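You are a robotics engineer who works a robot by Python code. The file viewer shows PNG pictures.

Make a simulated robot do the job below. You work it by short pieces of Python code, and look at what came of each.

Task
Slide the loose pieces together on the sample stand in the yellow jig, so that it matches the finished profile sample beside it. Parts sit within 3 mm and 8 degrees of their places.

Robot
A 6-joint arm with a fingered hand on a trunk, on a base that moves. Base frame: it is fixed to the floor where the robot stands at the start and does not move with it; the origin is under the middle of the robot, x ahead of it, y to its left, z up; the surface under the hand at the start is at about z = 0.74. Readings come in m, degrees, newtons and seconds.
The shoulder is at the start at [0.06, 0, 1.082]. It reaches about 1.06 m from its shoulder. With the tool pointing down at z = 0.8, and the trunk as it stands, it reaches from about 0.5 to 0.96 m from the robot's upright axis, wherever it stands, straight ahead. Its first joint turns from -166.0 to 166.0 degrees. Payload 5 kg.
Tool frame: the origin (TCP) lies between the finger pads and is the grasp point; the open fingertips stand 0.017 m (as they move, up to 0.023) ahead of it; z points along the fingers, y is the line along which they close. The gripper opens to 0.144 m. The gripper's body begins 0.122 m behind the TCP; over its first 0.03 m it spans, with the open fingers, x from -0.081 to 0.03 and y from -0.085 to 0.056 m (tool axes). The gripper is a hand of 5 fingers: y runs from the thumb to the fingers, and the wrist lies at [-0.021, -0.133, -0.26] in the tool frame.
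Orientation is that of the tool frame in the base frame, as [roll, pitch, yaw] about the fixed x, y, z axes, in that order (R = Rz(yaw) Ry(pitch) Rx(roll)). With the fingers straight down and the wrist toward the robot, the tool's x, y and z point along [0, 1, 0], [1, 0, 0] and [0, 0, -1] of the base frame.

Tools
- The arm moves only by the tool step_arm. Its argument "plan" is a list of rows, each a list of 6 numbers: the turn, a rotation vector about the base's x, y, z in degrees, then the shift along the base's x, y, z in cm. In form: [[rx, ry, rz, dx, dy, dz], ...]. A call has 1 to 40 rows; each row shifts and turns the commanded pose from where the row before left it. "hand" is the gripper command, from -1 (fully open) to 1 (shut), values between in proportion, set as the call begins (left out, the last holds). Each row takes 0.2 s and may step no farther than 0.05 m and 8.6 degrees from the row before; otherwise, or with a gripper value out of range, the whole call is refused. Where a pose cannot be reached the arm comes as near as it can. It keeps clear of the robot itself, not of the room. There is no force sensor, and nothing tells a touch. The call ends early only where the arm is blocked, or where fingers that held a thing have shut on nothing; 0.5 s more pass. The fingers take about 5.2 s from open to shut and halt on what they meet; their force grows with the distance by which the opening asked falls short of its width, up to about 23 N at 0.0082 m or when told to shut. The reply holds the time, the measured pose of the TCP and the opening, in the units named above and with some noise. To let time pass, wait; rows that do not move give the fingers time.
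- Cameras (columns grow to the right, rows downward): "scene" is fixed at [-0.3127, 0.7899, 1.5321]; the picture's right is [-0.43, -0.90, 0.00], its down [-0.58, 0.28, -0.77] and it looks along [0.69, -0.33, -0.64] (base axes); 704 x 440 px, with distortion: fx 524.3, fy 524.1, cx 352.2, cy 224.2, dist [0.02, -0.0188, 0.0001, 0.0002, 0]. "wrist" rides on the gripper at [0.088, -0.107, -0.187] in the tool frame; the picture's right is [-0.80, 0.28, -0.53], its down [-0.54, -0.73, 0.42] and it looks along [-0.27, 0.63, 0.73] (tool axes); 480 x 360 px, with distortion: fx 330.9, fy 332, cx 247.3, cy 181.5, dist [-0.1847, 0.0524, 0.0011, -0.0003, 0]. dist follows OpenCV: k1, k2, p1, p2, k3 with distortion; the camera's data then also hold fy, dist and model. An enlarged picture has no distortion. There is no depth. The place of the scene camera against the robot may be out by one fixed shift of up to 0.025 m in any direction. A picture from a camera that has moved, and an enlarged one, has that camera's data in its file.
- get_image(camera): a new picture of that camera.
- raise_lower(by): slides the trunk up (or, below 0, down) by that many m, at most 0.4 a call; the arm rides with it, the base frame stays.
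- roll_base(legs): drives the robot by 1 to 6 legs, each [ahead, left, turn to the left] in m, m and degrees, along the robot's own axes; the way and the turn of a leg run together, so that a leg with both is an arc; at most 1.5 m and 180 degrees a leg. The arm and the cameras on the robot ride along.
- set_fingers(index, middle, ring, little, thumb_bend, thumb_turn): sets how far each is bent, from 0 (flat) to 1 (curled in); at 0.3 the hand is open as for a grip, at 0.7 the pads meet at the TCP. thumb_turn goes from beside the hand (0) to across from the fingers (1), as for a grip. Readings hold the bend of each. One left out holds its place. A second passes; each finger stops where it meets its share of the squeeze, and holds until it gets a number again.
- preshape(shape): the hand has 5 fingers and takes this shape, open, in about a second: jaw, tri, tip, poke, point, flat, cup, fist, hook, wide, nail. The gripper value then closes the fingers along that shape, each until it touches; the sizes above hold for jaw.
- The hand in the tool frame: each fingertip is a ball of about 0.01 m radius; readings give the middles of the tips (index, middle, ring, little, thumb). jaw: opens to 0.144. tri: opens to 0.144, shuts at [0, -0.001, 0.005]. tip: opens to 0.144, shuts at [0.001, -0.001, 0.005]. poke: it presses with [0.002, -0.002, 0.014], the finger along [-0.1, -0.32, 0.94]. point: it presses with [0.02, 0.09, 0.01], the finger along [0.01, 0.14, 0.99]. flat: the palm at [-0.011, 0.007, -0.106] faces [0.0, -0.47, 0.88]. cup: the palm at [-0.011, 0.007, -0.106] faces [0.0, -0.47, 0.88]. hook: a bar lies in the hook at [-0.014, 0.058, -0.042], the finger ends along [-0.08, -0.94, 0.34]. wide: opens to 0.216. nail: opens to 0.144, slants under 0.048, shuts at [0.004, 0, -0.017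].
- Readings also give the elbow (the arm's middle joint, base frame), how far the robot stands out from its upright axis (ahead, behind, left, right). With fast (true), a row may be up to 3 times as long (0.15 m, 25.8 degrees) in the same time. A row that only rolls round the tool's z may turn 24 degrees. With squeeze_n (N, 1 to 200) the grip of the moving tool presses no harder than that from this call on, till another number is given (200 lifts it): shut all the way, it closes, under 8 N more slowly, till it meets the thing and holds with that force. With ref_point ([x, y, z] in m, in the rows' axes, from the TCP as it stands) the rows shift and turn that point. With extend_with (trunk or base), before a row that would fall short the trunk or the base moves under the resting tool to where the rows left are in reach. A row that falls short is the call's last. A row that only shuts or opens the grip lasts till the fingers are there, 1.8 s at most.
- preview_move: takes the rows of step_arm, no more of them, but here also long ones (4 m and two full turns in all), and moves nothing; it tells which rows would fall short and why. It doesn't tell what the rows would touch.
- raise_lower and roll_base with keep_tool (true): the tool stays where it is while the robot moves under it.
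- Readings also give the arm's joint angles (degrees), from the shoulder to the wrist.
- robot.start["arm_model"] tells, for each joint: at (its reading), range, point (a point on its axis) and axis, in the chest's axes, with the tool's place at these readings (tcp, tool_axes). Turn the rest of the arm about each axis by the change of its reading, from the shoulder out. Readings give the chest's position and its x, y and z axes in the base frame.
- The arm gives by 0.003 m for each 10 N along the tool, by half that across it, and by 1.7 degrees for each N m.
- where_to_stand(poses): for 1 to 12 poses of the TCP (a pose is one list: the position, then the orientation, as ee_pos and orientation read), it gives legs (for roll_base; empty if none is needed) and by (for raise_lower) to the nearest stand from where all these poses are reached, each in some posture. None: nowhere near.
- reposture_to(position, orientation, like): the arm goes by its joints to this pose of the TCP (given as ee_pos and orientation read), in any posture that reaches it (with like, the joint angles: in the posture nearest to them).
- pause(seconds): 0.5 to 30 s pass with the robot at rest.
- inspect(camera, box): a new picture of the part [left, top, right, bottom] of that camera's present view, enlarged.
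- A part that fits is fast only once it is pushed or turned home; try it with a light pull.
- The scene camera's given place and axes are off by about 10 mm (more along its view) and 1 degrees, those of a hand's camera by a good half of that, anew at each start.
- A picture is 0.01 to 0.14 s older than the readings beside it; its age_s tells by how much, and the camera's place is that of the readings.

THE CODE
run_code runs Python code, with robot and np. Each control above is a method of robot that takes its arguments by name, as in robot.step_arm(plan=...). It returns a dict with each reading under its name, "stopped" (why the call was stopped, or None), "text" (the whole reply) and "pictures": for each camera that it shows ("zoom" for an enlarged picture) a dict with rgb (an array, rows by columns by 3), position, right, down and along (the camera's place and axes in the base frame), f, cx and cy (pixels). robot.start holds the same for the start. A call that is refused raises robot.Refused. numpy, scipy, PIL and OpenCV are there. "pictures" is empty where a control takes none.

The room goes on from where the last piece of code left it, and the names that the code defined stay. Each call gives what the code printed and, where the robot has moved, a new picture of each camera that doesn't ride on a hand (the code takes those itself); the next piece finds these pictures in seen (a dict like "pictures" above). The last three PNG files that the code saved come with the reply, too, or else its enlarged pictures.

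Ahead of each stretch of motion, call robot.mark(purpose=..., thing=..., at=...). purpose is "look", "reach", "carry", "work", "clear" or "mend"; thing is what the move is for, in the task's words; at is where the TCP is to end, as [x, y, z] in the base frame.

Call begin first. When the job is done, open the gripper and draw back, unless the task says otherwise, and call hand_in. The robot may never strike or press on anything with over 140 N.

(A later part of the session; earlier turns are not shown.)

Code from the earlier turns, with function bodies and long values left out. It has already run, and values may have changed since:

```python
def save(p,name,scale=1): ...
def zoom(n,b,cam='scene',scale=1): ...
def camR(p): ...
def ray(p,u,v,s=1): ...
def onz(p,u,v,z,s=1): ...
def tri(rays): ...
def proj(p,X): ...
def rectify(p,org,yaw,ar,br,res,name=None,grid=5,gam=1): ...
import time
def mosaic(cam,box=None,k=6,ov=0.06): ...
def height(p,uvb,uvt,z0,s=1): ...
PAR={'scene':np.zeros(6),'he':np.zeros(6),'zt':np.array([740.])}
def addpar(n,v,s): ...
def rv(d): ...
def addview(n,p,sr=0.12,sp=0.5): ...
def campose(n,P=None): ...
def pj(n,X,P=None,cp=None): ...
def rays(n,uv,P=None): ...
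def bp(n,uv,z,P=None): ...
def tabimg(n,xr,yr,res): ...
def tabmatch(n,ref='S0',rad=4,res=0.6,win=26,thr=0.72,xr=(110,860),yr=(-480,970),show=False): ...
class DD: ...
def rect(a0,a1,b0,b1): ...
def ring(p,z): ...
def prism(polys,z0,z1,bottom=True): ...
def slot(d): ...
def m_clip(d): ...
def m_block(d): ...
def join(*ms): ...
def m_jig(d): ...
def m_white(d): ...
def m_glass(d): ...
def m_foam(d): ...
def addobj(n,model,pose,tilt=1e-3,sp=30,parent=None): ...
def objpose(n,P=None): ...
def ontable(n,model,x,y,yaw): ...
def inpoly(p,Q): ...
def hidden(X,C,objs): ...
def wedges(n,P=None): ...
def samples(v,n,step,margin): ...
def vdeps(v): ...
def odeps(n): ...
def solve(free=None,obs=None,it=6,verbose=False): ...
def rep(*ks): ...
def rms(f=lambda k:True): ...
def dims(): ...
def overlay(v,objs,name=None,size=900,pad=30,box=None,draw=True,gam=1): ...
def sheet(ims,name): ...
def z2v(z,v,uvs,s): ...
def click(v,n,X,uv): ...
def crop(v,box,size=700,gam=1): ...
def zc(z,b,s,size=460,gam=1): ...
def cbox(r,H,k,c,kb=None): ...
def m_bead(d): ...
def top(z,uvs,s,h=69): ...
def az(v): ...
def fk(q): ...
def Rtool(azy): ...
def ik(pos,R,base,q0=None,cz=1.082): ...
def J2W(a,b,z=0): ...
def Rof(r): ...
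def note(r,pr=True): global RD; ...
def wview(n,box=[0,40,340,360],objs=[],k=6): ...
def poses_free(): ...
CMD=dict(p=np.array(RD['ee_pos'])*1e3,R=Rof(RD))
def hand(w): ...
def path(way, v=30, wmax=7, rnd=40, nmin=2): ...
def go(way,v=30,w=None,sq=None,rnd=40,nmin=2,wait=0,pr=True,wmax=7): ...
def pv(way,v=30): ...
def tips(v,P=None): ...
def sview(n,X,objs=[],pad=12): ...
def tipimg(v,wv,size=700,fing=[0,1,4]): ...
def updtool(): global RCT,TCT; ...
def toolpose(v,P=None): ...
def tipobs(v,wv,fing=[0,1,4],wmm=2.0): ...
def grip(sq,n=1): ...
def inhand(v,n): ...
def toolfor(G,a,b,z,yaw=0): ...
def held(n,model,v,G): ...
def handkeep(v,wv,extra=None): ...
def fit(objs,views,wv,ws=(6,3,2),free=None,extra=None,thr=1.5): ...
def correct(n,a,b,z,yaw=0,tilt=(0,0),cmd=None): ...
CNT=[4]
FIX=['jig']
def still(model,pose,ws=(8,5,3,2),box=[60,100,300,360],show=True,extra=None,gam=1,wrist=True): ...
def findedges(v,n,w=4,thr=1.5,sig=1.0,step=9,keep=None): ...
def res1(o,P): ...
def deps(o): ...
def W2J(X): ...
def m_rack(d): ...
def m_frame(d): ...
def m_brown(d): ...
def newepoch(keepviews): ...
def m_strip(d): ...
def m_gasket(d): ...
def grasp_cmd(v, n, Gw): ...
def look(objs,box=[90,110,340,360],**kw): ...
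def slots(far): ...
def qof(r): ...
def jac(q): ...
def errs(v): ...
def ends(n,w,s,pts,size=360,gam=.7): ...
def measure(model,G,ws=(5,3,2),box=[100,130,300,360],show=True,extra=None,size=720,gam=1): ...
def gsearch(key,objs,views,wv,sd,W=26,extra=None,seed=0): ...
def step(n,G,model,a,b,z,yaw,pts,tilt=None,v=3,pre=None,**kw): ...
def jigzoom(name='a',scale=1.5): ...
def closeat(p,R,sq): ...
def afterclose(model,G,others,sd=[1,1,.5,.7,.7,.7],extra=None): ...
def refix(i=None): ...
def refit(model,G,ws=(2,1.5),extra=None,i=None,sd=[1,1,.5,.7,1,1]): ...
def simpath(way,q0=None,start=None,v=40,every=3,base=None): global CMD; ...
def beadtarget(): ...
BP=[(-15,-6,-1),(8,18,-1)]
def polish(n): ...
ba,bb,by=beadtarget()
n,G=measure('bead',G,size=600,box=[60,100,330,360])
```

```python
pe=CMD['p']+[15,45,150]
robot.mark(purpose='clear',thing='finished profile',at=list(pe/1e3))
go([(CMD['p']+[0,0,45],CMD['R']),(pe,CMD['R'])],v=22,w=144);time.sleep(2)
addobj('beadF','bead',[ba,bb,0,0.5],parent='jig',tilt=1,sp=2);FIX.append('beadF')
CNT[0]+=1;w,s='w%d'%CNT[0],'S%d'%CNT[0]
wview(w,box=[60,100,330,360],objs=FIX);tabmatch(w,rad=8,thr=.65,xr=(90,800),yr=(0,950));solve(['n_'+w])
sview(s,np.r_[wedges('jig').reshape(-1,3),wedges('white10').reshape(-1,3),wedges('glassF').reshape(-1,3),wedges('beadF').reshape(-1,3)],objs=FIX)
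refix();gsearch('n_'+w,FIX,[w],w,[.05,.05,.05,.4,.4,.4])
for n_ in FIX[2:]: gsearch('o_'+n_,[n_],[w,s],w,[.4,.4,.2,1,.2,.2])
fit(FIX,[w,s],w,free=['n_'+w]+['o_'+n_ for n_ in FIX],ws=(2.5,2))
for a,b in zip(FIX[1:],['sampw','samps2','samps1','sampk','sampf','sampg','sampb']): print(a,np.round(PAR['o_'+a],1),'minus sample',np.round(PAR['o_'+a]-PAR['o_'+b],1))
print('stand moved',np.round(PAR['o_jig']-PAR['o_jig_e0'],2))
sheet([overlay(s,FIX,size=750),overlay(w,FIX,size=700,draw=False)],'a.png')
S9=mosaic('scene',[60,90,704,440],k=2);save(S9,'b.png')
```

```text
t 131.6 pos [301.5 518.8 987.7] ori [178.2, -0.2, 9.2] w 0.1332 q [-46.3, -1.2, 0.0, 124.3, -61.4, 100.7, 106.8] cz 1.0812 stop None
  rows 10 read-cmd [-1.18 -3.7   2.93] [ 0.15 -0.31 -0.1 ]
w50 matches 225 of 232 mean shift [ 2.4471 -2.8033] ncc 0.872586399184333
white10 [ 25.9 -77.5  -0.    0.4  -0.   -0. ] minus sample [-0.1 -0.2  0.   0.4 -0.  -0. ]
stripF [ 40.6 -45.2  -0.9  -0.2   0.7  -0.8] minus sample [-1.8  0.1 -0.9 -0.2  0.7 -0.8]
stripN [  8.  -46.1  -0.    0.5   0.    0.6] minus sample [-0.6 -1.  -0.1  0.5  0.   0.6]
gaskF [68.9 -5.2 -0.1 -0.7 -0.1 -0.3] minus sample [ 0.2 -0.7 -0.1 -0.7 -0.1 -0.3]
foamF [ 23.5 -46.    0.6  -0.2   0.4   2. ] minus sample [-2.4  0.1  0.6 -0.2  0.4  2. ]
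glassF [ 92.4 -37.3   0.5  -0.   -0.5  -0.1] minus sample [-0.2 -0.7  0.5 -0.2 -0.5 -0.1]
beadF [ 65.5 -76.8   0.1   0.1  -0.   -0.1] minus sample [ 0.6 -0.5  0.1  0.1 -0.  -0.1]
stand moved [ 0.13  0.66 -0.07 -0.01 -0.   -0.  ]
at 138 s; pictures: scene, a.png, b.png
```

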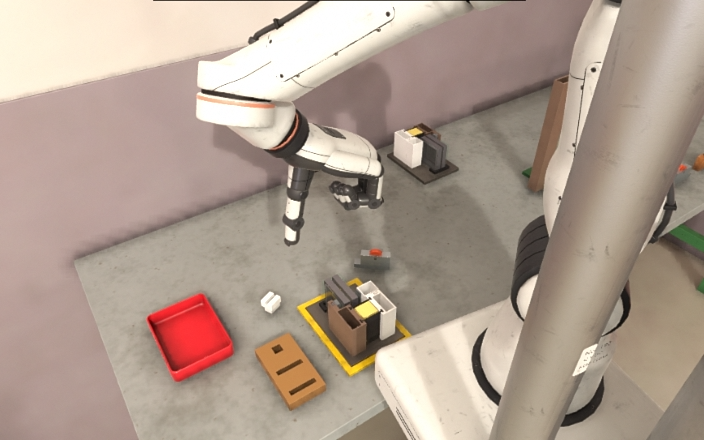

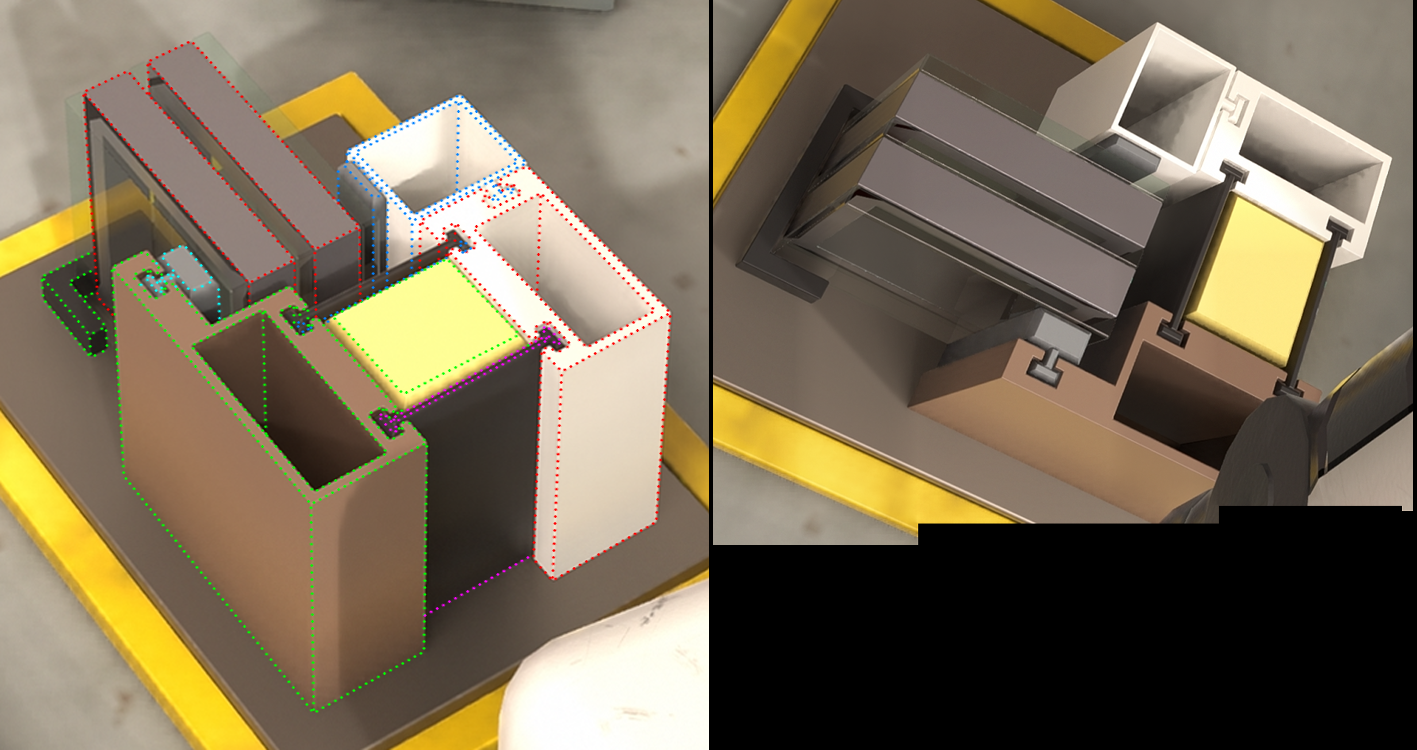

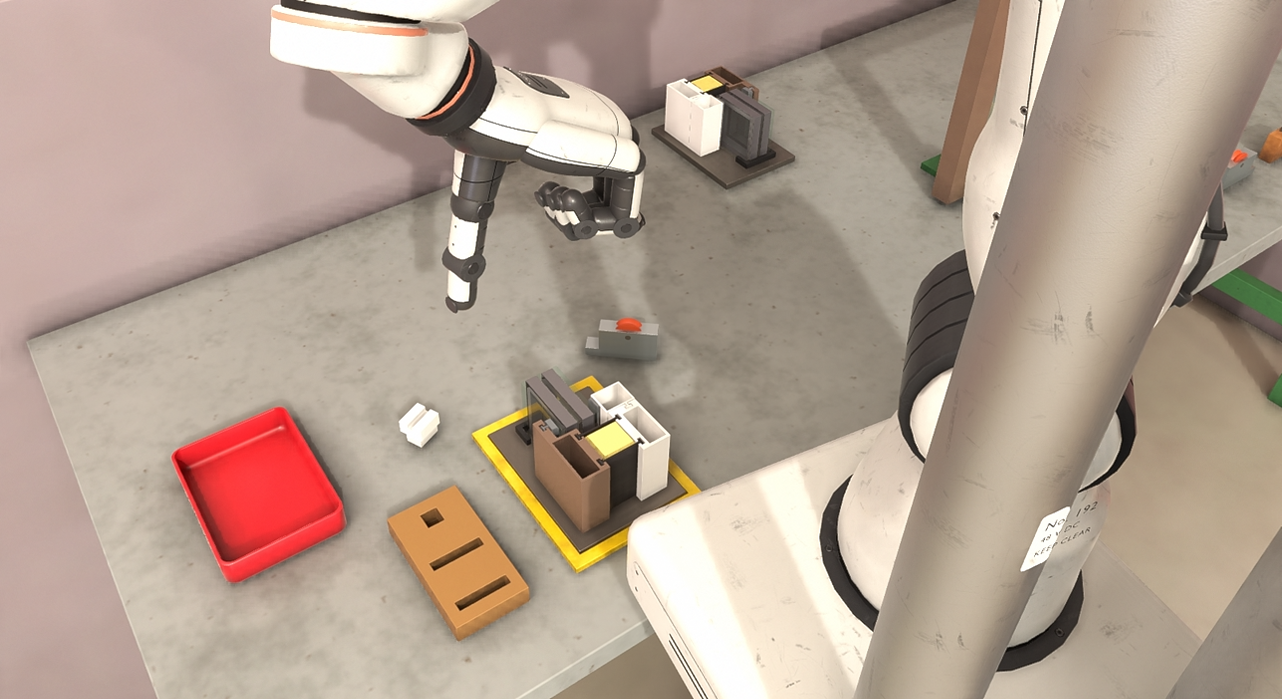

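Request:
hand_in()

```text
Handed in.
```

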